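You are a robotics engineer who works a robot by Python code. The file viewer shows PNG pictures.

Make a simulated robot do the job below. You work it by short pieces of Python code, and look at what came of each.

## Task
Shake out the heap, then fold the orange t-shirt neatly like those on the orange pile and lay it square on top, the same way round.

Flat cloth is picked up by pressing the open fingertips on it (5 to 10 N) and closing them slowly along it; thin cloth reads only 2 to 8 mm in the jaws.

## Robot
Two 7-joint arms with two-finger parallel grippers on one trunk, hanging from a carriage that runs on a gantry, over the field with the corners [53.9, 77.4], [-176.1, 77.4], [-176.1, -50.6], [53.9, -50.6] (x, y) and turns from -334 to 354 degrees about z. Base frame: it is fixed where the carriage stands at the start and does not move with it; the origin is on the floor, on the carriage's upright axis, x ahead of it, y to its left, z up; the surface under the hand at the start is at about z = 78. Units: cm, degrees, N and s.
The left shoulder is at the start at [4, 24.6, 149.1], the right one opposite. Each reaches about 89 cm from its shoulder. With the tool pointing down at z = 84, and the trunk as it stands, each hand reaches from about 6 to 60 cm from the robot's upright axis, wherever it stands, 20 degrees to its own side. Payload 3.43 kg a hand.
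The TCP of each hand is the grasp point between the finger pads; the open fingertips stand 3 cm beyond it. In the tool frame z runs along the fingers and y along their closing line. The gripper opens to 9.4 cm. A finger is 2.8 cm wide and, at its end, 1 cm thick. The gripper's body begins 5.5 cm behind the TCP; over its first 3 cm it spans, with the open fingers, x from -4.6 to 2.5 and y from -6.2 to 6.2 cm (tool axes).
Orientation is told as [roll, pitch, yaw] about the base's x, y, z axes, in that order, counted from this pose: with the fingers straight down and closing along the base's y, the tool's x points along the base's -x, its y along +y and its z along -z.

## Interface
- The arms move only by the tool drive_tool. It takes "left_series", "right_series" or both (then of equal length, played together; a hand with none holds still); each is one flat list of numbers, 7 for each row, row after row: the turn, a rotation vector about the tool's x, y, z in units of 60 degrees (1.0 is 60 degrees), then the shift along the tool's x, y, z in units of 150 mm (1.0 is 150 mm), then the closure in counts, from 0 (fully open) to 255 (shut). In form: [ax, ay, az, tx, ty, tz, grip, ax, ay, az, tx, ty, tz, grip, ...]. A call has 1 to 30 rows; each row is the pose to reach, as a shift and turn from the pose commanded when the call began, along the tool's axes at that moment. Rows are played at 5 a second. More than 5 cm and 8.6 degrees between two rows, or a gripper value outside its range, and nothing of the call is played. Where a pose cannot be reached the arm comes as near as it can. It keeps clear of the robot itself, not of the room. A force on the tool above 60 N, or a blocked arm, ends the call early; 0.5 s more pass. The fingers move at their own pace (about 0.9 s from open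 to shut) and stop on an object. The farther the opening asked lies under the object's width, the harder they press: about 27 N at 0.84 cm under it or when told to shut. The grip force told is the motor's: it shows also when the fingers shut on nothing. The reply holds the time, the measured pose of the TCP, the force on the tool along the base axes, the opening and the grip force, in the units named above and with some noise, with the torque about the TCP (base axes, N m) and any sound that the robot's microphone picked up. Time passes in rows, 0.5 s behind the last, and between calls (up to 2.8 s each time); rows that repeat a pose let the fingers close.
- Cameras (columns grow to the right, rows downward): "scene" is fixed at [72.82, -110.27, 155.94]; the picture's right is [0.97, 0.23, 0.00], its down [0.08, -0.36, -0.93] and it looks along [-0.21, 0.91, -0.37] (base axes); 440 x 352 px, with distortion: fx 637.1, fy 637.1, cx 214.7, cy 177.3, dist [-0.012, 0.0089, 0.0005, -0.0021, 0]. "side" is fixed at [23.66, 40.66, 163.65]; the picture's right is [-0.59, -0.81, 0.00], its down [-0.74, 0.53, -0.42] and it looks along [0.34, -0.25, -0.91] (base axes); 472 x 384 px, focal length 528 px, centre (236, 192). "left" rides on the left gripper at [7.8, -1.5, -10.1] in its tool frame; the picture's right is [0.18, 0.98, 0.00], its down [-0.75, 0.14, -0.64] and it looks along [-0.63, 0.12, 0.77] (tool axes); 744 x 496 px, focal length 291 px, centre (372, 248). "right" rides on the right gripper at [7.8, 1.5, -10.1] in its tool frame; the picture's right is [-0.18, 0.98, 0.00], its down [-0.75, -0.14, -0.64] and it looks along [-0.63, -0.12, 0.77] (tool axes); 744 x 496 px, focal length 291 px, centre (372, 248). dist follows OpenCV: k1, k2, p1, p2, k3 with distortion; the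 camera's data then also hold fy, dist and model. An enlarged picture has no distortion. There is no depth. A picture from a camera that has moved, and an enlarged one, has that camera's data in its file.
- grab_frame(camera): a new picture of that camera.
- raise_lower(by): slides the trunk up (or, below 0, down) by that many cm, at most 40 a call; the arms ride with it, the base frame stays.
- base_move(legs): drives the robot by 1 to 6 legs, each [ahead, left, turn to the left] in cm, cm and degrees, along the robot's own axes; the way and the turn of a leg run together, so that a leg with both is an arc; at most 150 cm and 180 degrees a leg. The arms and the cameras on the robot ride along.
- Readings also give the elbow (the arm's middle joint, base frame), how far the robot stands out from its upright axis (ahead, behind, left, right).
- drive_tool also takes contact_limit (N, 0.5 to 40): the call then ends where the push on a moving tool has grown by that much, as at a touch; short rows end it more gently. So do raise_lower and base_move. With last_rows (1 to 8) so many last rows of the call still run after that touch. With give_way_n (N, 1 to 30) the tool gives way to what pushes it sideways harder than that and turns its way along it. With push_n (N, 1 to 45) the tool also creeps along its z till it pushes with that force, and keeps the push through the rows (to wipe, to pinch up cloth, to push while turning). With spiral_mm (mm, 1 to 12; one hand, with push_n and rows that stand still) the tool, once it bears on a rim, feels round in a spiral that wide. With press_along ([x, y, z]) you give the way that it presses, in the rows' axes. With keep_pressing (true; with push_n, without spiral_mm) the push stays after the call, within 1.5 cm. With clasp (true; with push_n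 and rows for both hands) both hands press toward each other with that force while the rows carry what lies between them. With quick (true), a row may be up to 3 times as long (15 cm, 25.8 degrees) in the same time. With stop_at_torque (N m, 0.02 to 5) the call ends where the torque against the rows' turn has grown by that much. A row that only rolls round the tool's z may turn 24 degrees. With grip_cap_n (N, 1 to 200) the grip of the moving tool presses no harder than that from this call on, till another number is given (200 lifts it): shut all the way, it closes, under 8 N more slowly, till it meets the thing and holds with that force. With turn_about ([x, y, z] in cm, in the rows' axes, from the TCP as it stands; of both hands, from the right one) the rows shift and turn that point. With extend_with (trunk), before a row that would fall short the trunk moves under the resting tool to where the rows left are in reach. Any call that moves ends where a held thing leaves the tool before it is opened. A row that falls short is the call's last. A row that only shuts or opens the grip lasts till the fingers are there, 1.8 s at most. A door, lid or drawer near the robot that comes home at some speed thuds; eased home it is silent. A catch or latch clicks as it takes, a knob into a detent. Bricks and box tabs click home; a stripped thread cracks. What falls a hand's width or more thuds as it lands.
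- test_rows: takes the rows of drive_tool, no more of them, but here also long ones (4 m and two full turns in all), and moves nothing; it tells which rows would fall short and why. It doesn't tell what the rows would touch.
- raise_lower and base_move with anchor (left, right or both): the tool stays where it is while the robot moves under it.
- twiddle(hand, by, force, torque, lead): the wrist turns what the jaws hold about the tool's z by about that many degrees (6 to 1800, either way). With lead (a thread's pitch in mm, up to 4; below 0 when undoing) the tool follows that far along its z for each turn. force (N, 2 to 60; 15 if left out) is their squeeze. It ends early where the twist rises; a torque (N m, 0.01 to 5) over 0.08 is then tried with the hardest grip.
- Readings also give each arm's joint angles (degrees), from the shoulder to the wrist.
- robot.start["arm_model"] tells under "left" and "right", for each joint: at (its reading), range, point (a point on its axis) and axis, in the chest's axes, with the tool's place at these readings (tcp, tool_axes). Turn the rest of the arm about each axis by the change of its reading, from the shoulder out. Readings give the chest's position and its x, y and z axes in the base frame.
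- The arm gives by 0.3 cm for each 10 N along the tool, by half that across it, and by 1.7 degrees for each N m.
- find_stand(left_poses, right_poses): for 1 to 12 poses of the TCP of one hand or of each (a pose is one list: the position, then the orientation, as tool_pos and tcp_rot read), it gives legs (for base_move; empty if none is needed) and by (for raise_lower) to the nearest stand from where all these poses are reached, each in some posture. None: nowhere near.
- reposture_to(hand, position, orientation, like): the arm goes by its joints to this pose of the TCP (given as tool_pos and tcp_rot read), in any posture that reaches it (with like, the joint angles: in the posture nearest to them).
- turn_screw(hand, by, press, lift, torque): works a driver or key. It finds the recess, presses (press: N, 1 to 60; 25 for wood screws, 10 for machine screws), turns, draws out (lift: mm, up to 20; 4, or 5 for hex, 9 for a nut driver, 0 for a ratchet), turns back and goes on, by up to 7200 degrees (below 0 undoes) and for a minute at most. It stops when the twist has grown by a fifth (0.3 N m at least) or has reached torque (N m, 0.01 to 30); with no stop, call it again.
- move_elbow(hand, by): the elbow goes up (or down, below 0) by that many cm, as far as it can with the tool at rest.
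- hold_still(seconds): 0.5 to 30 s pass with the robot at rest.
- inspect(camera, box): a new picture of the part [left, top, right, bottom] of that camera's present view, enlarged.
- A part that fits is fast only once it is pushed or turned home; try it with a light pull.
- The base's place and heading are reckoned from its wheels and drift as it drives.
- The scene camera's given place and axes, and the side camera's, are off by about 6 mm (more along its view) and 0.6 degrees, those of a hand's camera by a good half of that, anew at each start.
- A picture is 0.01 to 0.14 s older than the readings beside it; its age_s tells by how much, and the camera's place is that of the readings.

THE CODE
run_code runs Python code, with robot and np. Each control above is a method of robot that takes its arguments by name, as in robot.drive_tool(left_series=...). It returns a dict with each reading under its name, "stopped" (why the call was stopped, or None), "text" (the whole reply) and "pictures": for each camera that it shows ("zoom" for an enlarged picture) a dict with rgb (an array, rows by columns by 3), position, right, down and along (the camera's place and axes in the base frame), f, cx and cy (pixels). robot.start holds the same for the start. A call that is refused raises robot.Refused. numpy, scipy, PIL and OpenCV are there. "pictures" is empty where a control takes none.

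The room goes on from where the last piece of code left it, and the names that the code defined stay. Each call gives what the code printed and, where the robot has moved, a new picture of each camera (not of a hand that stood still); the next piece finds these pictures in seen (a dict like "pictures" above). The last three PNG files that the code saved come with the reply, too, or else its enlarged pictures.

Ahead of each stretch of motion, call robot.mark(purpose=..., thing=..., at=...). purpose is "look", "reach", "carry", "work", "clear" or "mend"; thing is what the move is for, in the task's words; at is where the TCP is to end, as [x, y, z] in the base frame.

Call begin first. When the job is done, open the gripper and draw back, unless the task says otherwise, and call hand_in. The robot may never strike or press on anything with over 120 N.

Request:
begin()

```text
The code runs in /workdir/runs/start0.
time_s: 0.0
left_tool_pos: [28.82, 40.03, 102.87]
left_tcp_rot: [0.0, 0.0, 0.0]
left_contact_force: [0.0, 0.0, 0.0]
left_wrist_torque: [0.0, 0.0, 0.0]
left_grip_width: 9.41
left_finger_force: 0.0
left_joint angles: [-16.6, -2.9, 24.0, 120.9, 15.8, -105.1, -39.1]
left_elbow: [-2.9, 24.1, 115.8]
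right_tool_pos: [50.63, 0.34, 108.71]
right_tcp_rot: [0.0, 0.1, 0.0]
right_contact_force: [0.0, 0.0, 0.0]
right_wrist_torque: [0.0, 0.0, 0.0]
right_grip_width: 9.41
right_finger_force: 0.1
right_joint angles: [23.5, -10.9, -28.2, 81.6, 6.9, -107.5, 23.4]
right_elbow: [19.7, -16.8, 119.9]
trunk travel left (down, up): [-72.4, 5.7]
robot x, y, heading: [0.1, 0.02, -0.1]
stands out: [56.0, 10.0, 46.0, 31.0]
chest position: [-0.0, 0.0, 149.08]
chest axes: [[1.0, 0.0, 0.0], [0.0, 1.0, 0.0], [0.0, 0.0, 1.0]]
at 0 s; pictures: scene, right, left, side
```

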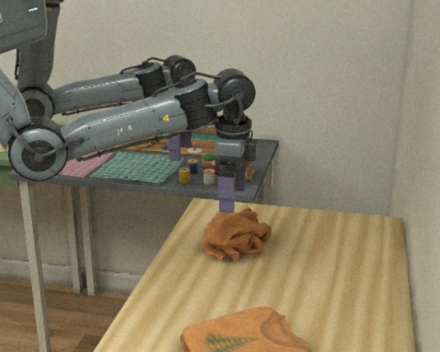

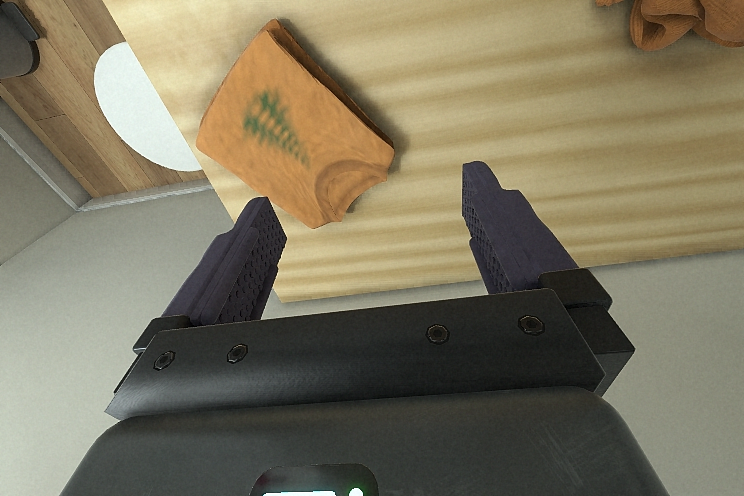

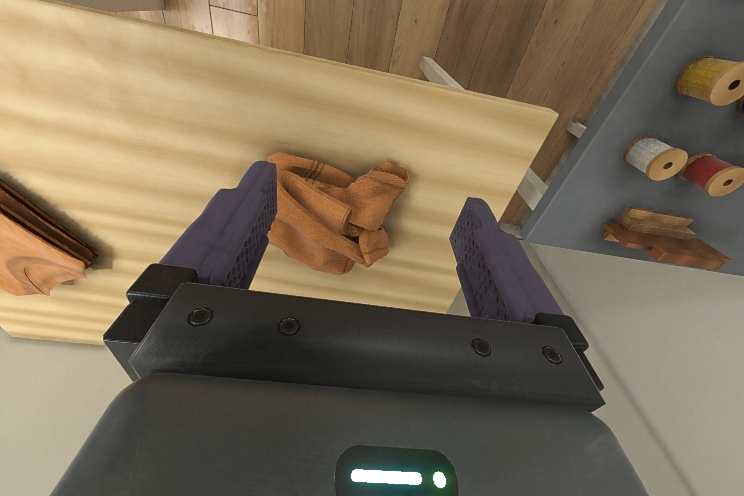

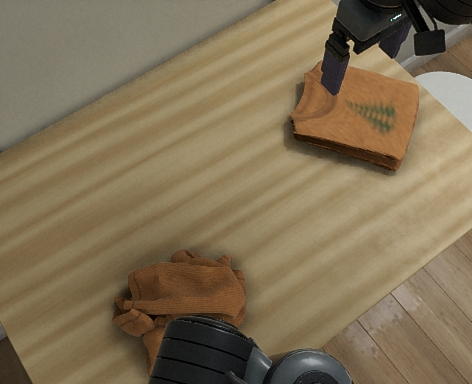

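```python
import numpy as np, cv2, json
from PIL import Image
print(robot.start.keys())
print(robot.start['text'])
for k,v in robot.start['pictures'].items():
    print(k, {a:(b if a!='rgb' else b.shape) for a,b in v.items()})
print(robot.start['arm_model'])
r=robot.inspect(camera='side', box=[270,40,440,190]); Image.fromarray(r['pictures']['zoom']['rgb']).save('a.png')
print({a:(b if a!='rgb' else b.shape) for a,b in r['pictures']['zoom'].items()})
r=robot.inspect(camera='right', box=[170,0,430,250]); Image.fromarray(r['pictures']['zoom']['rgb']).save('b.png')
r=robot.inspect(camera='left', box=[240,130,440,290]); Image.fromarray(r['pictures']['zoom']['rgb']).save('c.png')
```

```text
dict_keys(['stopped', 'text', 'time_s', 'left_tool_pos', 'left_tcp_rot', 'left_contact_force', 'left_wrist_torque', 'left_grip_width', 'left_finger_force', 'left_joint angles', 'left_elbow', 'right_tool_pos', 'right_tcp_rot', 'right_contact_force', 'right_wrist_torque', 'right_grip_width', 'right_finger_force', 'right_joint angles', 'right_elbow', 'trunk travel left (down, up)', 'robot x, y, heading', 'stands out', 'chest position', 'chest axes', 'pictures', 'arm_model'])
time_s: 0.0
left_tool_pos: [28.82, 40.03, 102.87]
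left_tcp_rot: [0.0, 0.0, 0.0]
left_contact_force: [0.0, 0.0, 0.0]
left_wrist_torque: [0.0, 0.0, 0.0]
left_grip_width: 9.41
left_finger_force: 0.0
left_joint angles: [-16.6, -2.9, 24.0, 120.9, 15.8, -105.1, -39.1]
left_elbow: [-2.9, 24.1, 115.8]
right_tool_pos: [50.63, 0.34, 108.71]
right_tcp_rot: [0.0, 0.1, 0.0]
right_contact_force: [0.0, 0.0, 0.0]
right_wrist_torque: [0.0, 0.0, 0.0]
right_grip_width: 9.41
right_finger_force: 0.1
right_joint angles: [23.5, -10.9, -28.2, 81.6, 6.9, -107.5, 23.4]
right_elbow: [19.7, -16.8, 119.9]
trunk travel left (down, up): [-72.4, 5.7]
robot x, y, heading: [0.1, 0.02, -0.1]
stands out: [56.0, 10.0, 46.0, 31.0]
chest position: [-0.0, 0.0, 149.08]
chest axes: [[1.0, 0.0, 0.0], [0.0, 1.0, 0.0], [0.0, 0.0, 1.0]]
scene {'position': array([  72.82, -110.27,  155.94]), 'right': array([0.9739, 0.2271, 0.    ]), 'down': array([ 0.0838, -0.3593, -0.9294]), 'along': array([-0.2111,  0.9052, -0.369 ]), 'f': 637.1, 'cx': 214.7, 'cy': 177.3, 'fy': 637.1, 'dist': array([-0.012 ,  0.0089,  0.0005, -0.0021,  0.    ]), 'model': 'radial', 'age_s': 0.072, 'rgb': (352, 440, 3)}
right {'position': array([ 42.85,   1.78, 118.78]), 'right': array([ 1.844e-01,  9.828e-01, -4.000e-04]), 'down': array([ 0.7538, -0.1412,  0.6417]), 'along': array([ 0.6306, -0.1186, -0.767 ]), 'f': 290.9, 'cx': 372.0, 'cy': 248.0, 'age_s': 0.051, 'rgb': (496, 744, 3)}
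left {'position': array([ 21.09,  38.59, 112.92]), 'right': array([-1.846e-01,  9.828e-01, -2.000e-04]), 'down': array([0.7535, 0.1417, 0.6419]), 'along': array([ 0.6309,  0.1183, -0.7667]), 'f': 290.9, 'cx': 372.0, 'cy': 248.0, 'age_s': 0.035, 'rgb': (496, 744, 3)}
side {'position': array([ 23.66,  40.66, 163.65]), 'right': array([-0.5852, -0.8109,  0.    ]), 'down': array([-0.7362,  0.5312, -0.4193]), 'along': array([ 0.34  , -0.2454, -0.9078]), 'f': 527.5, 'cx': 236.0, 'cy': 192.0, 'age_s': 0.041, 'rgb': (384, 472, 3)}
{'left': {'at': [-16.57, -2.94, 23.98, 120.86, 15.78, -105.1, -39.07], 'range': [[-66.0, 170.0], [-23.0, 147.0], [-147.0, 147.0], [2.0, 144.0], [-84.0, 84.0], [-115.0, 115.0], [-172.0, 172.0]], 'point': [[4.0, 17.32, 0.0], [4.0, 24.62, 0.0], [1.11, 24.1, -9.73], [-2.93, 24.15, -33.31], [22.97, 35.27, -29.24], [28.83, 40.03, -27.21], [28.82, 40.03, -32.71]], 'axis': [[0.0, -1.0, 0.0], [0.9585, 0.0, -0.2852], [0.2848, 0.0513, 0.9572], [0.403, -0.9125, -0.071], [-0.2017, -0.1642, 0.9656], [0.6305, -0.7762, -0.0003], [0.0005, 0.0, 1.0]], 'slides': [False, False, False, False, False, False, False], 'tcp': [28.82, 40.03, -46.21], 'tool_axes': [[-1.0, -0.0002, 0.0005], [-0.0002, 1.0, 0.0], [-0.0005, 0.0, -1.0]]}, 'right': {'at': [23.53, -10.91, -28.18, 81.59, 6.91, -107.5, 23.42], 'range': [[-66.0, 170.0], [-23.0, 147.0], [-147.0, 147.0], [2.0, 144.0], [-84.0, 84.0], [-115.0, 115.0], [-172.0, 172.0]], 'point': [[4.0, -17.32, 0.0], [4.0, -24.62, 0.0], [7.99, -22.69, -9.15], [19.7, -16.76, -29.14], [43.81, -2.62, -23.7], [50.65, 0.34, -21.36], [50.65, 0.34, -26.86]], 'axis': [[0.0, -1.0, 0.0], [-0.9168, 0.0, -0.3993], [0.3921, 0.1892, -0.9003], [0.4996, -0.8655, 0.0357], [0.2749, 0.1193, -0.954], [0.3971, -0.9178, -0.0004], [-0.0011, -0.0001, -1.0]], 'slides': [False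, False, False, False, False, False, False], 'tcp': [50.63, 0.34, -40.36], 'tool_axes': [[-1.0, 0.0004, 0.0011], [0.0004, 1.0, -0.0001], [-0.0011, -0.0001, -1.0]]}}
{'position': array([ 23.66,  40.66, 163.65]), 'right': array([-0.5852, -0.8109,  0.    ]), 'down': array([-0.7362,  0.5312, -0.4193]), 'along': array([ 0.34  , -0.2454, -0.9078]), 'f': 1350.4, 'cx': -68.6, 'cy': 389.1, 'age_s': 0.041, 'rgb': (384, 472, 3)}
at 0 s; pictures: a.png, b.png, c.png
```

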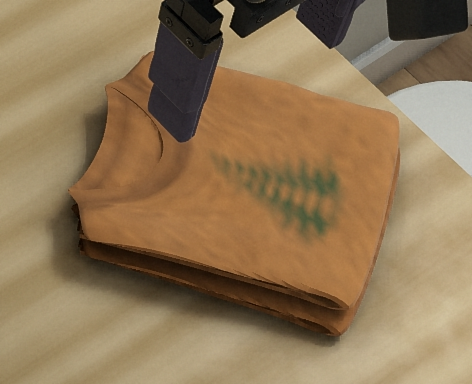

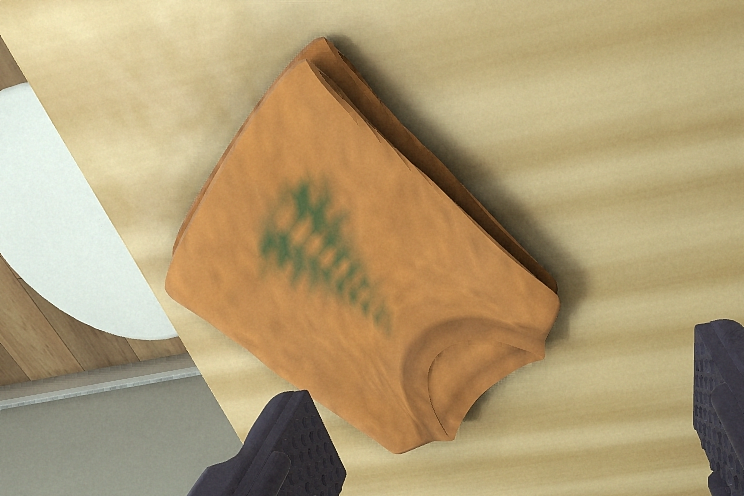

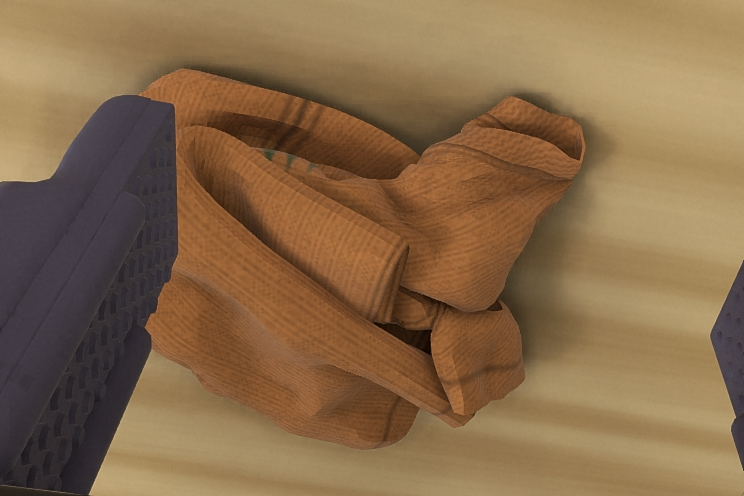

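```python
from scipy.spatial.transform import Rotation as Rot
def ray(p,u,v):
    if 'dist' in p and p.get('dist') is not None:
        K=np.array([[p['f'],0,p['cx']],[0,p.get('fy',p['f']),p['cy']],[0,0,1]])
        x,y=cv2.undistortPoints(np.array([[[u,v]]],float),K,np.array(p['dist'],float))[0,0]
    else:
        x=(u-p['cx'])/p['f']; y=(v-p['cy'])/p['f']
    d=np.array(p['along'])+x*np.array(p['right'])+y*np.array(p['down'])
    return np.array(p['position'],float), d/np.linalg.norm(d)
def onz(p,u,v,z=78):
    o,d=ray(p,u,v); return o+d*(z-o[2])/d[2]
def proj(p,X):
    X=np.asarray(X,float); d=X-np.array(p['position'])
    z=d@np.array(p['along']); x=d@np.array(p['right'])/z; y=d@np.array(p['down'])/z
    if p.get('dist') is not None:
        k1,k2,p1,p2,k3=p['dist']; r2=x*x+y*y; s=1+k1*r2+k2*r2*r2+k3*r2**3
        x,y=x*s+2*p1*x*y+p2*(r2+2*x*x), y*s+p1*(r2+2*y*y)+2*p2*x*y
    u=p['f']*x+p['cx']; v=p.get('fy',p['f'])*y+p['cy']
    return np.stack([np.where(z>0,u,-1e4),np.where(z>0,v,-1e4)],-1)
def tri(obs):
    A=np.zeros((3,3));b=np.zeros(3)
    for p,u,v in obs:
        o,d=ray(p,u,v); M=np.eye(3)-np.outer(d,d); A+=M; b+=M@o
    X=np.linalg.solve(A,b)
    err=[np.linalg.norm(np.cross(X-ray(p,u,v)[0],ray(p,u,v)[1])) for p,u,v in obs]
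    return X.round(2),np.round(err,2)
def top(p,z=78,xr=(0,90),yr=(-50,70),s=8,grid=10):
    # picture up = +x, picture left = +y
    H=int((xr[1]-xr[0])*s); W=int((yr[1]-yr[0])*s)
    xs=xr[1]-(np.arange(H)+.5)/s; ys=yr[1]-(np.arange(W)+.5)/s
    X=np.stack([np.repeat(xs[:,None],W,1),np.repeat(ys[None,:],H,0),np.full((H,W),z)],-1)
    uv=proj(p,X).astype(np.float32)
    im=cv2.remap(np.ascontiguousarray(p['rgb']),uv[...,0],uv[...,1],cv2.INTER_CUBIC)
    if grid:
        ov=im.copy()
        for x in range(int(np.ceil(xr[0]/grid)*grid),int(xr[1])+1,grid):
            r=int((xr[1]-x)*s); cv2.line(ov,(0,r),(W,r),(0,0,255),1); 
        for y in range(int(np.ceil(yr[0]/grid)*grid),int(yr[1])+1,grid):
            c=int((yr[1]-y)*s); cv2.line(ov,(c,0),(c,H),(0,0,255),1)
        im=cv2.addWeighted(ov,.35,im,.65,0)
        for x in range(int(np.ceil(xr[0]/grid)*grid),int(xr[1])+1,grid):
            r=int((xr[1]-x)*s); cv2.putText(im,str(x),(2,r-2),0,.45,(0,255,255),1)
        for y in range(int(np.ceil(yr[0]/grid)*grid),int(yr[1])+1,grid):
            c=int((yr[1]-y)*s); cv2.putText(im,str(y),(c+2,12),0,.45,(0,255,255),1)
    return im
def save(im,n): Image.fromarray(im).save(n)
P0=robot.start['pictures']
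save(top(P0['side']),'a.png'); save(top(P0['right']),'b.png'); save(top(P0['left']),'c.png')
```

```text
at 0 s; pictures: a.png, b.png, c.png
```

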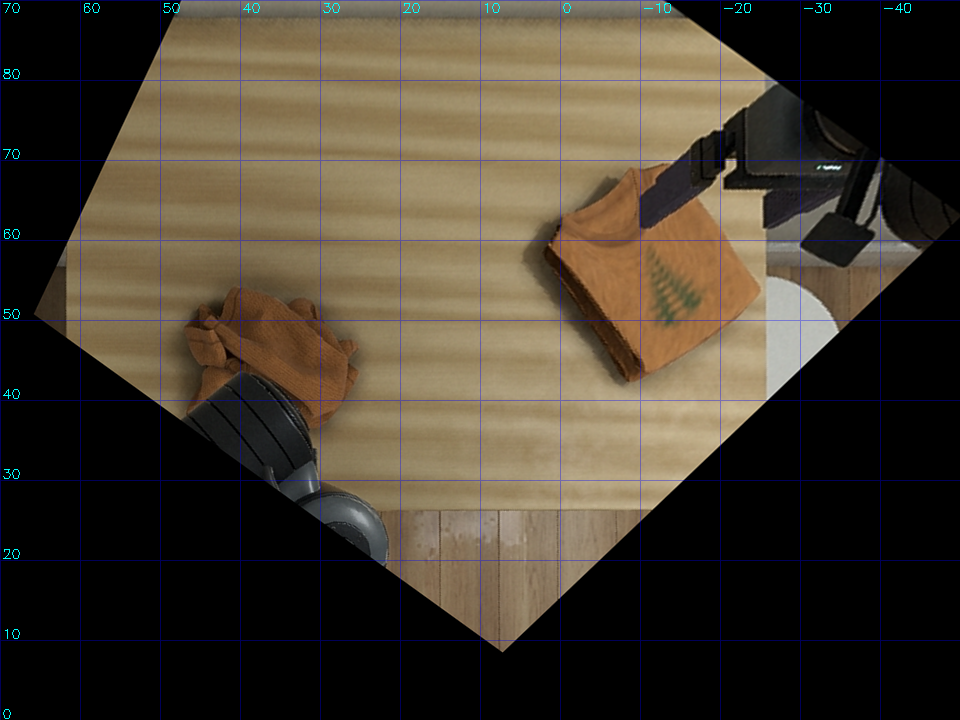

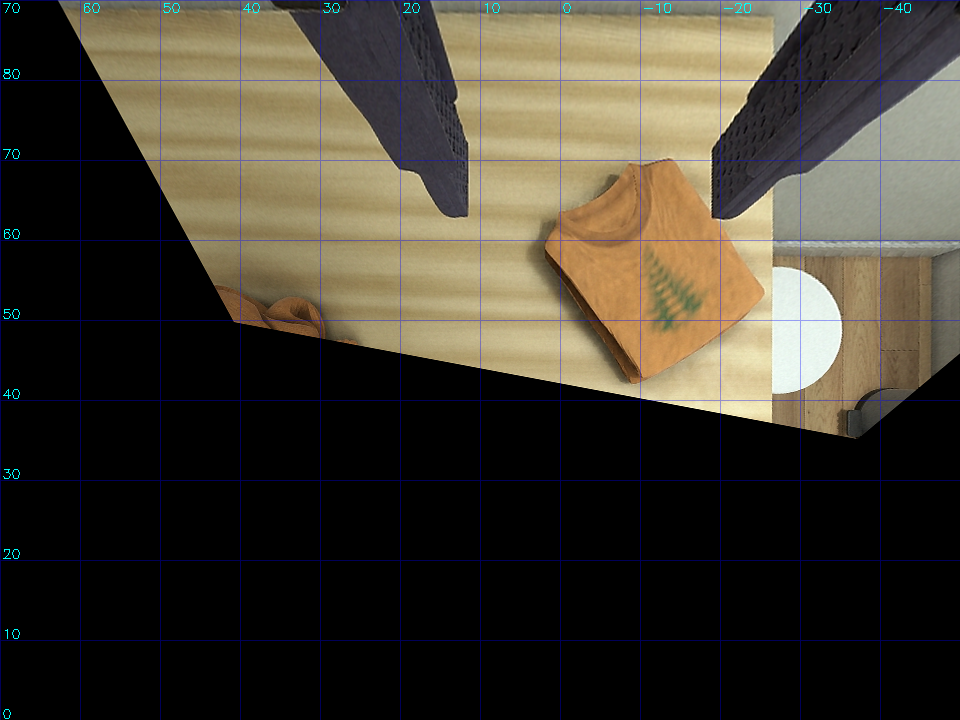

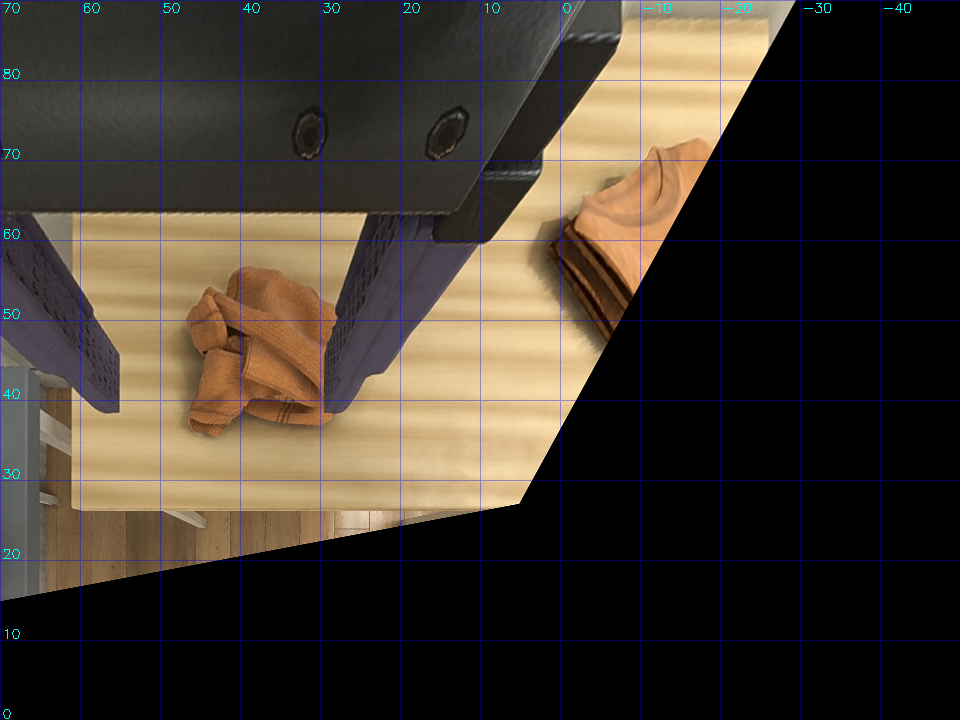

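```python
Z={}
def zoom(cam,box,name=None):
    r=robot.inspect(camera=cam, box=[int(b) for b in box]); p=r['pictures']['zoom']
    if name: save(p['rgb'],name)
    return p
Z['l1']=zoom('left',[0,170,160,300],'a.png')
Z['s1']=zoom('scene',[170,280,320,352],'b.png')
Z['r1']=zoom('right',[250,0,410,170],'c.png')
```

```text
at 0 s; pictures: a.png, b.png, c.png
```

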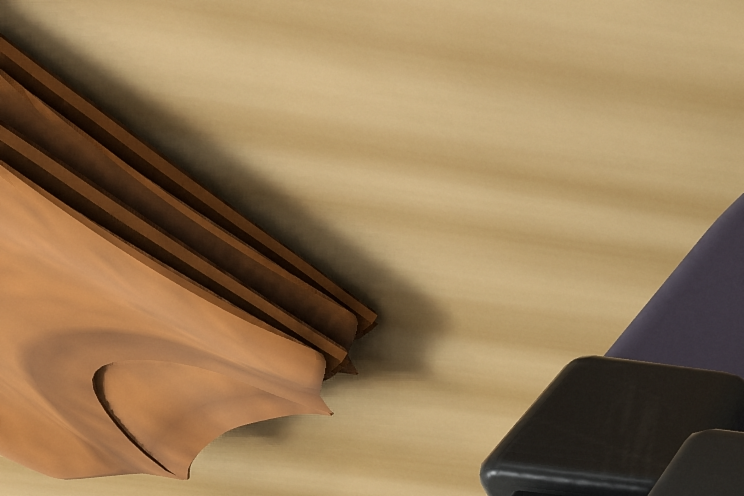

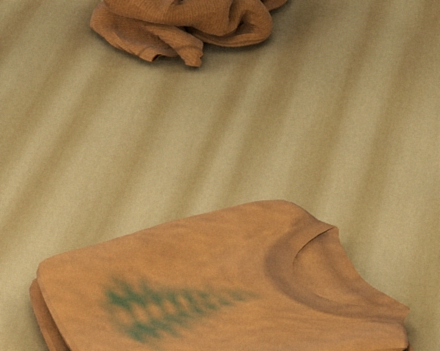

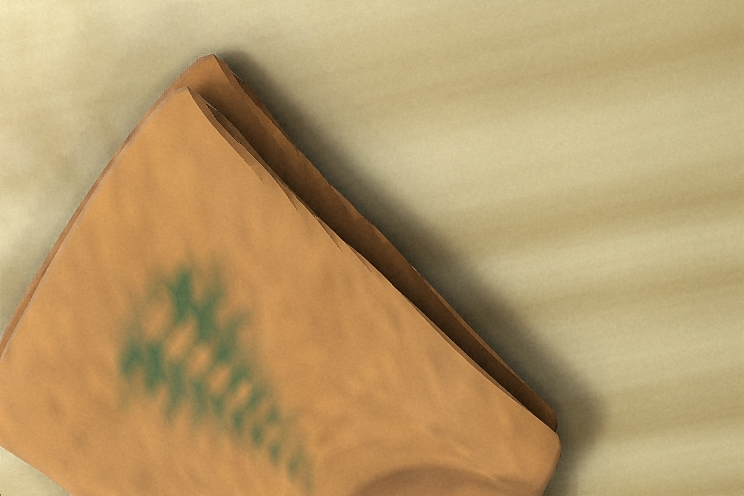

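```python
Z['h_side']=zoom('side',[100,235,260,365],'a.png')
Z['h_scene']=zoom('scene',[190,195,285,271],'b.png')
Z['h_right']=zoom('right',[590,0,744,100],'c.png')
```

```text
at 0 s; pictures: a.png, b.png, c.png
```

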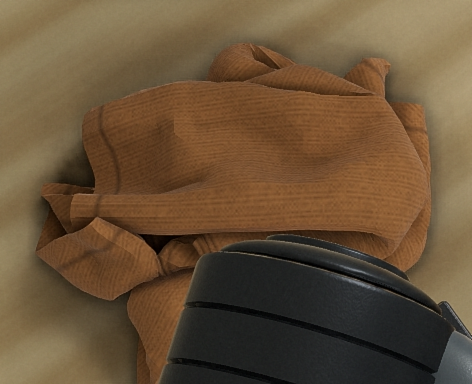

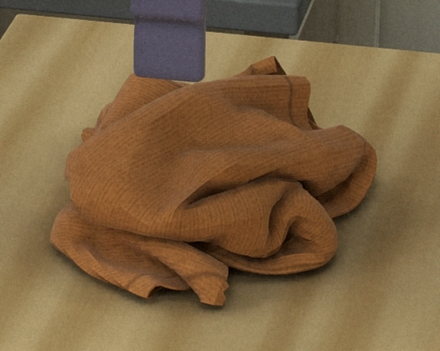

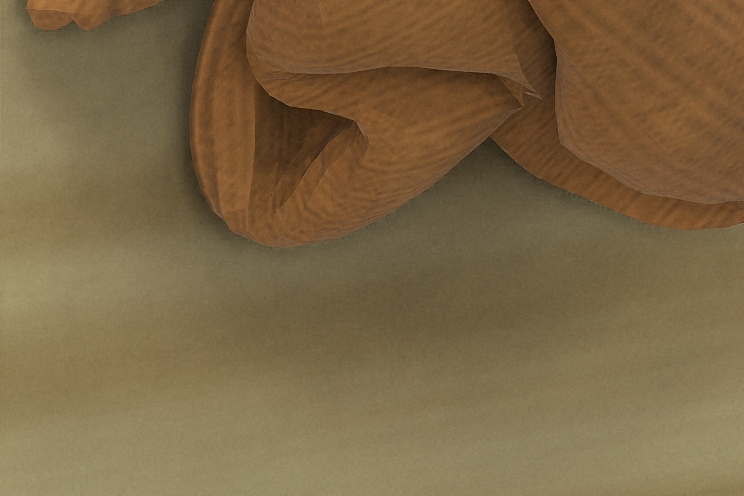

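```python
Z['ps']=zoom('side',[280,50,430,180],'a.png')
Z['pr']=zoom('right',[170,0,430,250],'b.png')
Z['pc']=zoom('scene',[170,280,320,352])
for k in ['ps','pr']: print(Z[k]['f'],Z[k]['cx'],Z[k]['cy'])
```

```text
1558.2 -115.5 419.4
577.1 514.8 492.0
at 0 s; pictures: a.png, b.png
```

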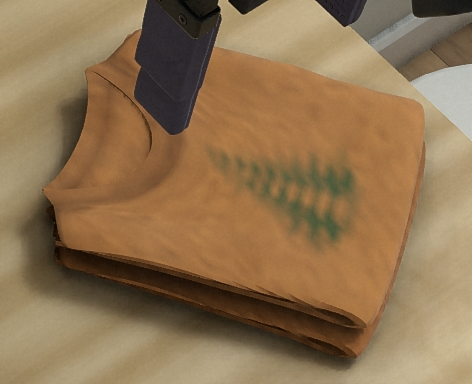

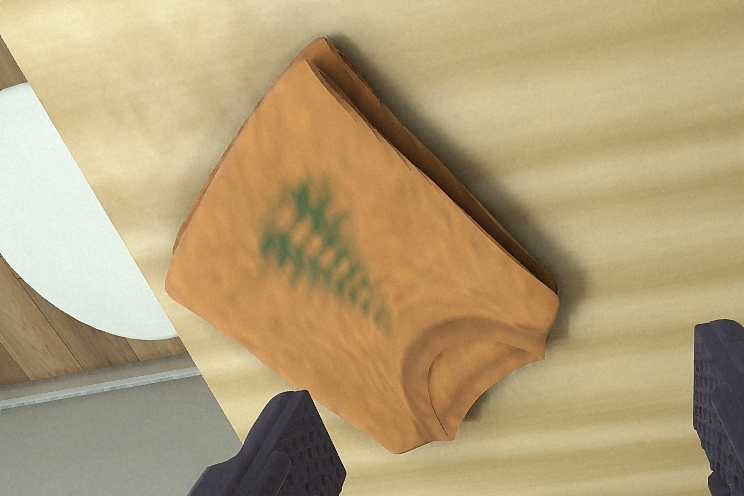

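```python
s,r_,c=Z['ps'],Z['pr'],Z['pc']
print('collar L',tri([(s,43,191),(r_,544,359),(Z['l1'],333,414),(c,338,227)]))
print('collar L',tri([(r_,544,359),(Z['l1'],333,414),(c,338,227)]))
print('collar R',tri([(s,86,70),(r_,453,439),(Z['l1'],188,478),(c,409,307)]))
print('collar R',tri([(r_,453,439),(Z['l1'],188,478),(c,409,307)]))
print('bottom L',tri([(s,366,323),(r_,306,58),(c,40,264)]))
print('bottom R',tri([(s,422,103),(r_,166,290)]))
print('tree tip',tri([(s,210,152),(r_,388,330),(c,250,296)]))
for z in (81,82,83):
  print(z,[onz(r_,u,v,z).round(1) for u,v in [(306,58),(166,290),(397,454),(559,297)]])
im=top(r_,z=82,xr=(38,74),yr=(-30,8),s=20,grid=5); save(im,'a.png')
im=top(s,z=82,xr=(38,74),yr=(-30,8),s=20,grid=5); save(im,'b.png')
```

```text
collar L (array([61.75,  0.76, 81.18]), array([0.37, 0.52, 0.16, 0.27]))
collar L (array([61.82,  0.6 , 81.29]), array([0.33, 0.34, 0.27]))
collar R (array([67.37, -7.29, 81.15]), array([0.33, 0.53, 0.21, 0.28]))
collar R (array([67.42, -7.44, 81.24]), array([0.36, 0.36, 0.29]))
bottom L (array([42.77, -8.77, 81.8 ]), array([0.3 , 0.33, 0.13]))
bottom R (array([ 53.38, -25.13,  78.34]), array([0.17, 0.17]))
tree tip (array([57.38, -9.25, 81.99]), array([0.41, 0.42, 0.12]))
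81 [array([42.8, -9.3, 81. ]), array([ 52.6, -23.5,  81. ]), array([ 68.2, -12.7,  81. ]), array([57.8,  1.9, 81. ])]
82 [array([42.8, -9.1, 82. ]), array([ 52.3, -22.8,  82. ]), array([ 67.5, -12.3,  82. ]), array([57.4,  1.9, 82. ])]
83 [array([42.8, -8.8, 83. ]), array([ 52.1, -22.2,  83. ]), array([ 66.9, -11.9,  83. ]), array([57. ,  1.9, 83. ])]
at 0 s; pictures: a.png, b.png
```

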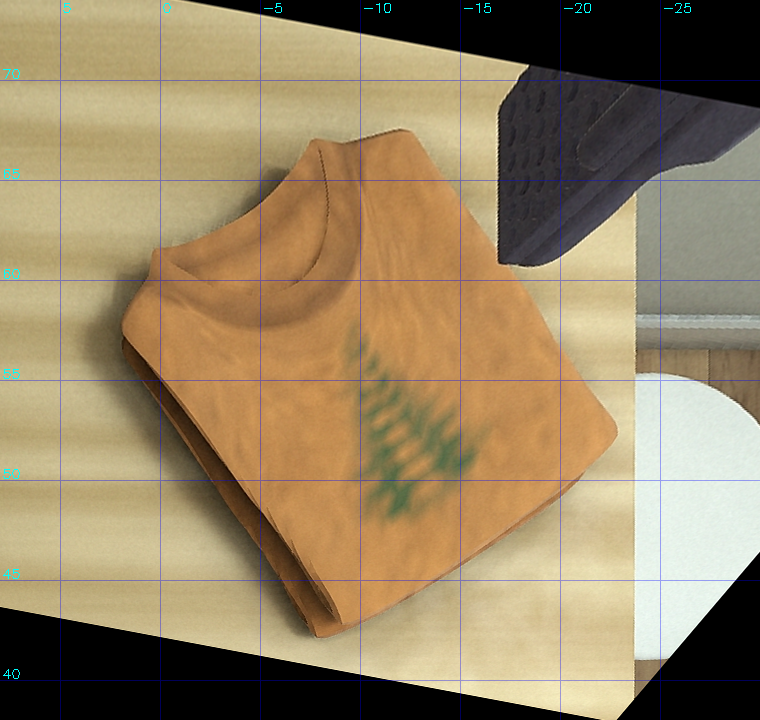

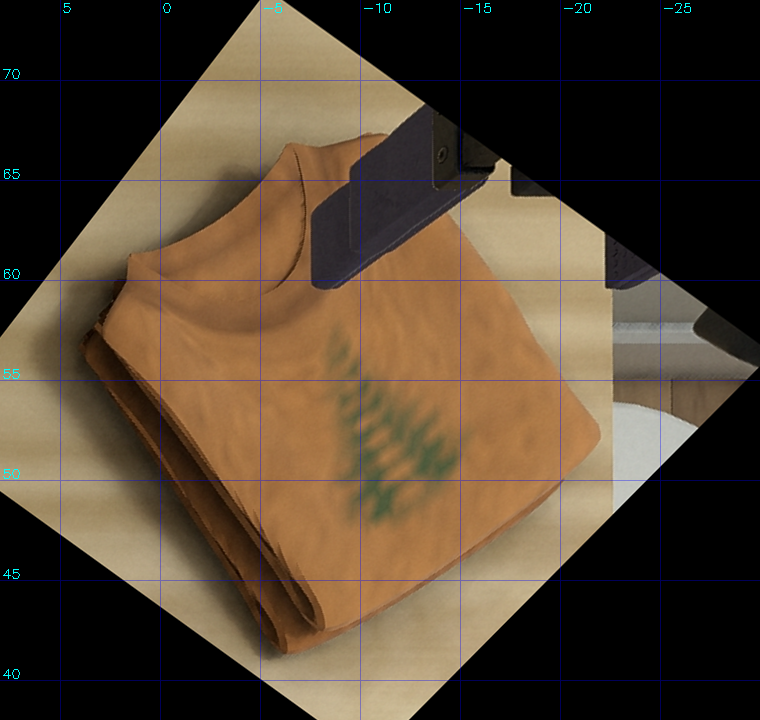

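```python
Z['h1']=zoom('left',[262,142,386,224],'a.png')
Z['h2']=zoom('left',[300,200,424,282],'b.png')
Z['h3']=zoom('side',[105,262,185,342],'c.png')
```

```text
at 0 s; pictures: a.png, b.png, c.png
```

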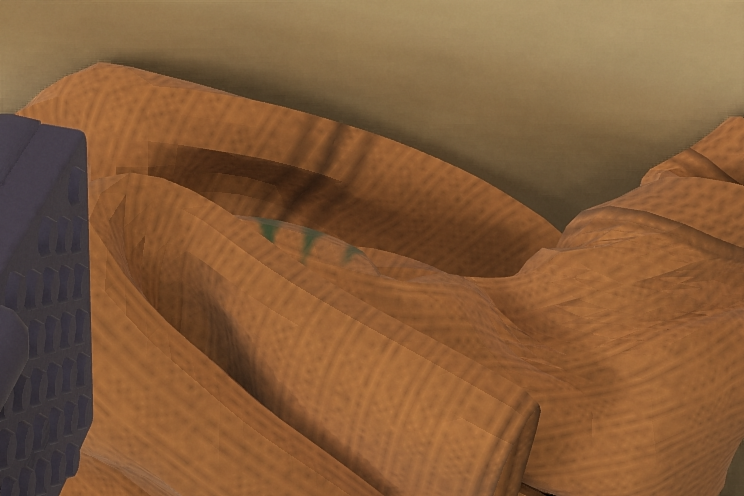

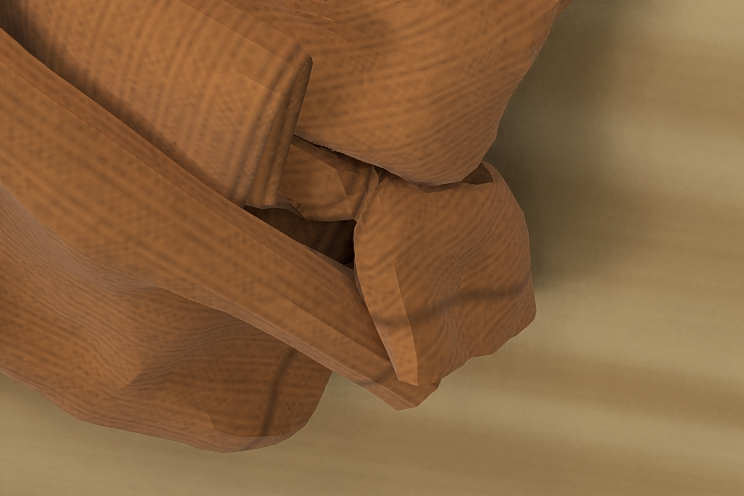

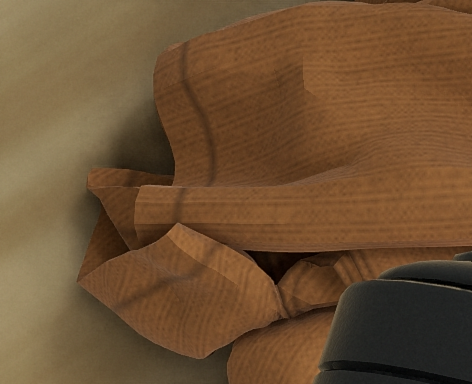

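```python
from scipy.interpolate import PchipInterpolator
from scipy.spatial.transform import Slerp
from scipy.optimize import least_squares
R0=np.diag([-1.,1,-1])
def Rm(rpy): return Rot.from_euler('xyz',rpy,degrees=True).as_matrix()@R0
def rpy(R): return Rot.from_matrix(R@R0).as_euler('xyz',degrees=True)
def Rax(z,y):
    z=np.array(z,float); z/=np.linalg.norm(z); y=np.array(y,float); y-=z*(y@z); y/=np.linalg.norm(y)
    return np.stack([np.cross(y,z),y,z],1)
ST={'r':robot.start,'grip':{'left':0,'right':0}}
def upd(r):
    ST['r']=r; return r
def pose(h):
    r=ST['r']; return np.array(r[h+'_tool_pos'],float),Rm(r[h+'_tcp_rot'])
def brief(r=None):
    r=r or ST['r']
    print('t',r['time_s'],'stopped',r['stopped'])
    for h in ('left','right'):
        print(' ',h,r[h+'_tool_pos'],r[h+'_tcp_rot'],'F',r[h+'_contact_force'],'w',r[h+'_grip_width'],'ff',r[h+'_finger_force'],'q',r[h+'_joint angles'])
    print('  base',r['robot x, y, heading'],'chest',r['chest position'])
    ex=[l for l in r['text'].split('\n') if not any(l.startswith(k) for k in ('time_s','left_','right_','trunk travel','robot x','stands out','chest '))]
    if ex: print('  ',ex)
def G(w): return float(np.clip(255*(1-w/9.4),0,255))
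def torows(h,traj):
    p0,Q0=pose(h); out=[]
    for p,R,g in traj:
        out+=list(Rot.from_matrix(Q0.T@R).as_rotvec(degrees=True)/60)+list(Q0.T@(np.array(p)-p0)/15)+[float(g)]
    return [float(round(x,5)) for x in out]
def mk(h,wps,n,ease=True,start=None):
    """wps: list of (pos,R,grip); smooth path in n rows"""
    p0,Q0=pose(h) if start is None else start[:2]
    g0=ST['grip'][h] if start is None else start[2]
    P=[p0];Q=[Q0];Gs=[g0]
    for w in wps:
        P.append(np.array(w[0],float) if w[0] is not None else P[-1])
        R=w[1] if len(w)>1 else None
        Q.append(Q[-1] if R is None else (Rm(R) if np.shape(R)==(3,) else np.array(R)))
        Gs.append(Gs[-1] if len(w)<3 or w[2] is None else w[2])
    P=np.array(P)
    d=[max(np.linalg.norm(P[i+1]-P[i])/5,np.degrees(Rot.from_matrix(Q[i].T@Q[i+1]).magnitude())/8.6,1e-3) for i in range(len(P)-1)]
    s=np.r_[0,np.cumsum(d)]; L=s[-1]; s/=L
    if n is None: return L
    t=np.arange(1,n+1)/n
    if ease:
        a=min(.25,2.0/n); v=1/(1-a)
        t=np.where(t<a,v*t*t/(2*a),np.where(t>1-a,1-v*(1-t)**2/(2*a),v*(t-a/2)))
    t=np.clip(t,0,1)
    pp=PchipInterpolator(s,P)(t); qq=Slerp(s,Rot.from_matrix(Q))(t).as_matrix(); gg=np.interp(t,s,Gs)
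    return [(pp[i],qq[i],gg[i]) for i in range(n)]
def okrows(h,tr,lim=(4.9,8.4)):
    p,Q=pose(h)
    for a,R,g in tr:
        if np.linalg.norm(a-p)>lim[0] or np.degrees(Rot.from_matrix(Q.T@R).magnitude())>lim[1]: return False
        p,Q=a,R
    return True
def play(left=None,right=None,test=False,**kw):
    a={}
    if left is not None: a['left_series']=torows('left',left)
    if right is not None: a['right_series']=torows('right',right)
    if test:
        r=robot.test_rows(**a); print(r['text']); return r
    r=upd(robot.drive_tool(**a,**kw))
    if left is not None: ST['grip']['left']=left[-1][2]
    if right is not None: ST['grip']['right']=right[-1][2]
    return r
def plan(left=None,right=None,speed=.9,nmin=2):
    W={h:w for h,w in (('left',left),('right',right)) if w is not None}
    n=max(nmin,int(np.ceil(max(mk(h,w,None) for h,w in W.items())/speed+1.5)))
    while True:
        T={h:mk(h,w,n) for h,w in W.items()}
        if all(okrows(h,t) for h,t in T.items()): return T
        n+=1
def go(left=None,right=None,speed=.9,nmin=2,test=False,**kw):
    T=plan(left,right,speed,nmin); n=len(next(iter(T.values())))
    if test:
        k=int(np.ceil(n/30)); return play(test=True,**{h:t[::-1][::k][::-1] for h,t in T.items()})
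    for i in range(0,n,30):
        r=play(**{h:t[i:i+30] for h,t in T.items()},**kw)
        if r['stopped']: break
    return r
AM=robot.start['arm_model']
def fk(h,q):
    m=AM[h]; R=np.eye(3); t=np.zeros(3); pts=[]
    for i in range(7):
        a=np.array(m['axis'][i]); a=a/np.linalg.norm(a); p=np.array(m['point'][i])
        pts.append(R@p+t)
        Ri=Rot.from_rotvec(a*np.radians(q[i]-m['at'][i])).as_matrix()
        t=R@(p-Ri@p)+t; R=R@Ri
    return R@np.array(m['tcp'])+t, R@np.array(m['tool_axes']).T, np.array(pts)
def ik(h,p,R,chest,head=0,q0=None):
    C=Rot.from_euler('z',head,degrees=True).as_matrix()
    R=Rm(R) if np.shape(R)==(3,) else R
    pc=C.T@(np.array(p,float)-np.array(chest,float)); Rc=C.T@R
    rg=np.array(AM[h]['range']); q0=np.array(ST['r'][h+'_joint angles'] if q0 is None else q0,float)
    q0=np.clip(q0,rg[:,0]+2.1,rg[:,1]-2.1)
    def f(q):
        a,B,_=fk(h,q)
        return np.r_[a-pc,Rot.from_matrix(B@Rc.T).as_rotvec()*30,(q-q0)*.002]
    s=least_squares(f,q0,bounds=(rg[:,0]+2,rg[:,1]-2))
    return s.x.round(0),round(float(np.linalg.norm(s.fun[:6])),2)
L2,S3,C1=Z['h2'],Z['h3'],Z['h_scene']
print('strip end',tri([(L2,400,408),(S3,137,187)]))
print('strip stitch',tri([(L2,362,384),(S3,181,190)]))
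print('flap tip',tri([(L2,415,385),(S3,179,224),(C1,272,58)]))
print('flap hem',tri([(L2,275,440),(S3,184,45)]))
print('collar?',tri([(L2,365,215),(S3,278,285)]))
for z in (120,130,140):
  for pit in (0,-30,-60,-90):
    print(z,pit,ik('right',[50,33,z],[0,pit,0],[0,30,149]))
```

```text
strip end (array([48.8 , 43.3 , 83.61]), array([0.26, 0.26]))
strip stitch (array([47.73, 42.22, 84.15]), array([0.24, 0.24]))
flap tip (array([46.4 , 43.  , 85.53]), array([0.08, 0.02, 0.07]))
flap hem (array([52.58, 40.18, 81.51]), array([0.27, 0.27]))
collar? (array([43.58, 41.46, 83.39]), array([0.1, 0.1]))
120 0 (array([  28.,  -16.,  -27.,   86.,    0., -113.,   31.]), 4.3)
120 -30 (array([  30.,    3.,  -50.,  105.,    8., -103.,   43.]), 0.0)
120 -60 (array([  64.,   19., -102.,  110.,   22.,  -91.,   79.]), 0.0)
120 -90 (array([  8.,  -0., -61.,  98.,  63., -12.,  -8.]), 0.0)
130 0 (array([  35.,  -19.,  -25.,   86.,    0., -113.,   31.]), 10.12)
130 -30 (array([  34.,   -4.,  -42.,  109.,    0., -113.,   42.]), 1.13)
130 -60 (array([ 56.,  18., -76., 118.,   1., -99.,  76.]), 0.0)
130 -90 (array([  95.,    7., -124.,  115.,   -1., -106.,  125.]), 0.0)
140 0 (array([  46.,  -21.,  -24.,   82.,    6., -113.,   27.]), 15.21)
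140 -30 (array([  41.,   -8.,  -37.,  108.,    0., -113.,   38.]), 6.13)
140 -60 (array([  53.,    9.,  -58.,  120.,   -5., -109.,   63.]), 0.0)
140 -90 (array([  88.,   17., -100.,  121.,  -17., -105.,  116.]), 0.0)
at 0 s; pictures: none, as the robot has not moved
```

```python
Z['h4']=zoom('left',[240,130,440,290])
a=top(Z['h4'],z=84.3,xr=(33,57),yr=(24,48),s=25,grid=2)
b=top(Z['h_side'],z=84.3,xr=(33,57),yr=(24,48),s=25,grid=2)
save(np.hstack([a,b]),'a.png')
print(ik('right',[47,39.5,85],[0,0,-35],[5,33,149]), ik('right',[47,39.5,85],[0,0,55],[5,33,149]))
print(ik('right',[48,33,135],[0,-70,0],[5,33,149]),ik('right',[48,33,135],[0,-70,30],[5,33,149]))
```

```text
(array([ 16., -20., -31.,  45.,  21., -68.,  51.]), 0.0) (array([ 20., -12., -40.,  47., -12., -70.,  -3.]), 0.0)
(array([  54.,   20.,  -72.,  133.,  -26., -112.,   97.]), 0.0) (array([ 19.,  22., -48., 141.,  11., -73.,  21.]), 0.0)
at 0 s; pictures: a.png
```

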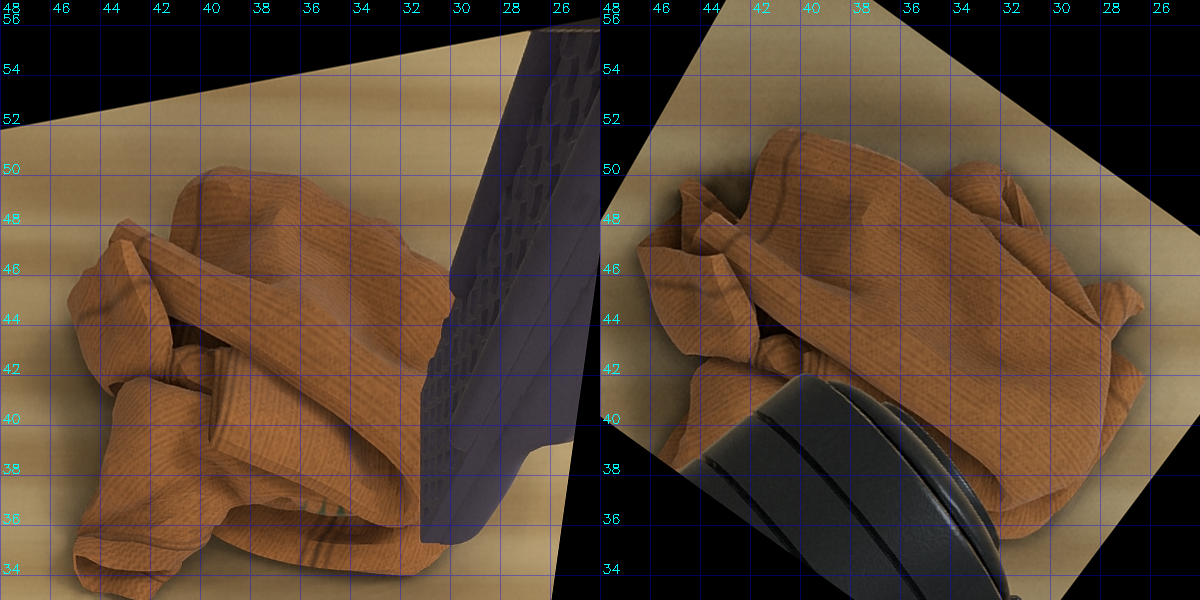

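```python
robot.mark(purpose='reach',thing='heap (orange t-shirt)',at=[46,40.4,85.6])
r=upd(robot.base_move(legs=[[5,33,0]])); brief()
r=go(right=[([46,40.4,92],[0,0,56],G(4.0))]); brief()
```

```text
t 2.4 stopped None
  left [33.9, 72.02, 102.87] [0.0, 0.0, -0.1] F [-1.0, -0.1, -0.1] w 9.41 ff 0.1 q [-16.6, -2.9, 24.0, 120.9, 15.8, -105.1, -39.1]
  right [55.66, 32.3, 108.71] [0.0, 0.1, -0.1] F [0.4, -0.9, 1.4] w 9.41 ff 0.0 q [23.5, -10.9, -28.2, 81.6, 6.9, -107.5, 23.4]
  base [5.06, 32.03, 0.0] chest [5.03, 32.03, 149.08]
t 3.8 stopped None
  left [33.91, 72.06, 102.86] [0.0, 0.0, -0.1] F [-0.5, 0.3, -0.9] w 9.41 ff 0.1 q [-16.6, -2.9, 24.0, 120.9, 15.8, -105.1, -39.1]
  right [53.73, 33.93, 105.4] [0.0, 0.1, 11.1] F [1.6, -1.7, 0.7] w 7.9 ff 0.0 q [20.9, -10.7, -31.9, 80.0, 10.3, -103.5, 12.1]
  base [5.07, 32.07, 0.0] chest [5.03, 32.07, 149.07]
   ["right hand out of reach, approached as far as the arm can: row 3 (row 3: the arm would meet the robot's body; short by 1.9 cm and 5.0 degrees)", "right joints allow a turn about the tool's z of: [210.0, 0.0]"]
at 4 s; pictures: scene, right, left, side
```

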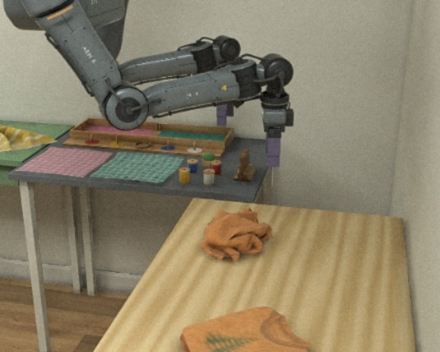

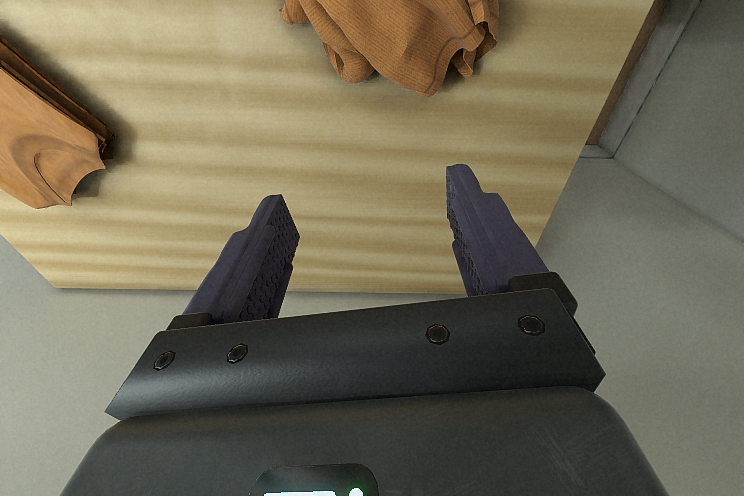

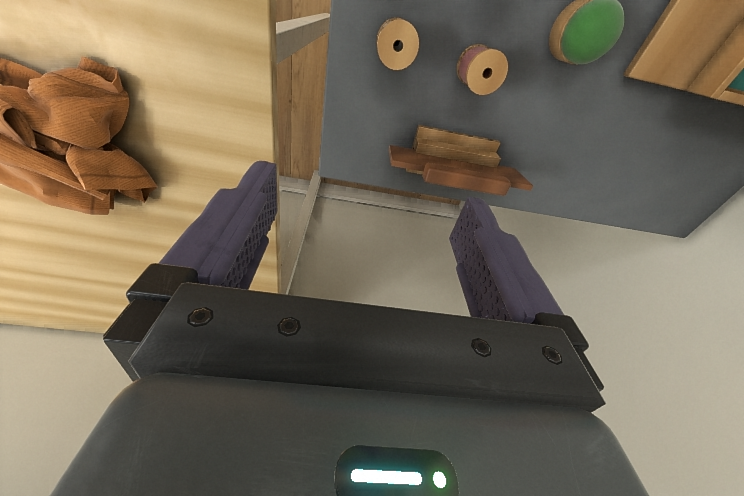

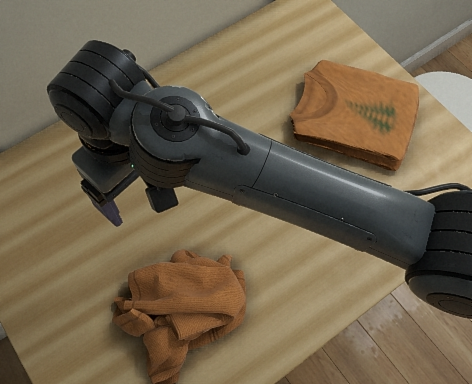

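```python
ST['grip']['right']=G(7.9)
Z['h5']=zoom('left',[0,45,190,225],'a.png')
Z['h6']=zoom('side',[100,240,260,384],'b.png')
Z['h7']=zoom('right',[380,0,520,105],'c.png')
go(right=[([46,40.4,92],[0,0,56],G(4.0)),([46,40.4,85.6],)],test=True)
go(left=[([46,40.4,95],[0,0,56],G(4.0)),([46,40.4,85.6],)],test=True)
```

```text
right hand would fall short: row 1, 2, 3, 4, 5, 6, 7, 8, 9 (row 1: the arm would meet the robot's body; short by 0.8 cm and 2.0 degrees; another posture of the arm reaches the last pose; with extend_with the robot looks for a place from which the rows are in reach)
left hand would fall short: row 2, 3, 4, 5, 6, 7, 8, 9, 10, 11, 12, 13, 14, 15, 16, 17 (row 2: the arm would meet the robot's body; short by 3.7 cm and 4.0 degrees; another posture of the arm reaches the last pose; with extend_with the robot looks for a place from which the rows are in reach)
at 4 s; pictures: scene, side, a.png, b.png, c.png
```

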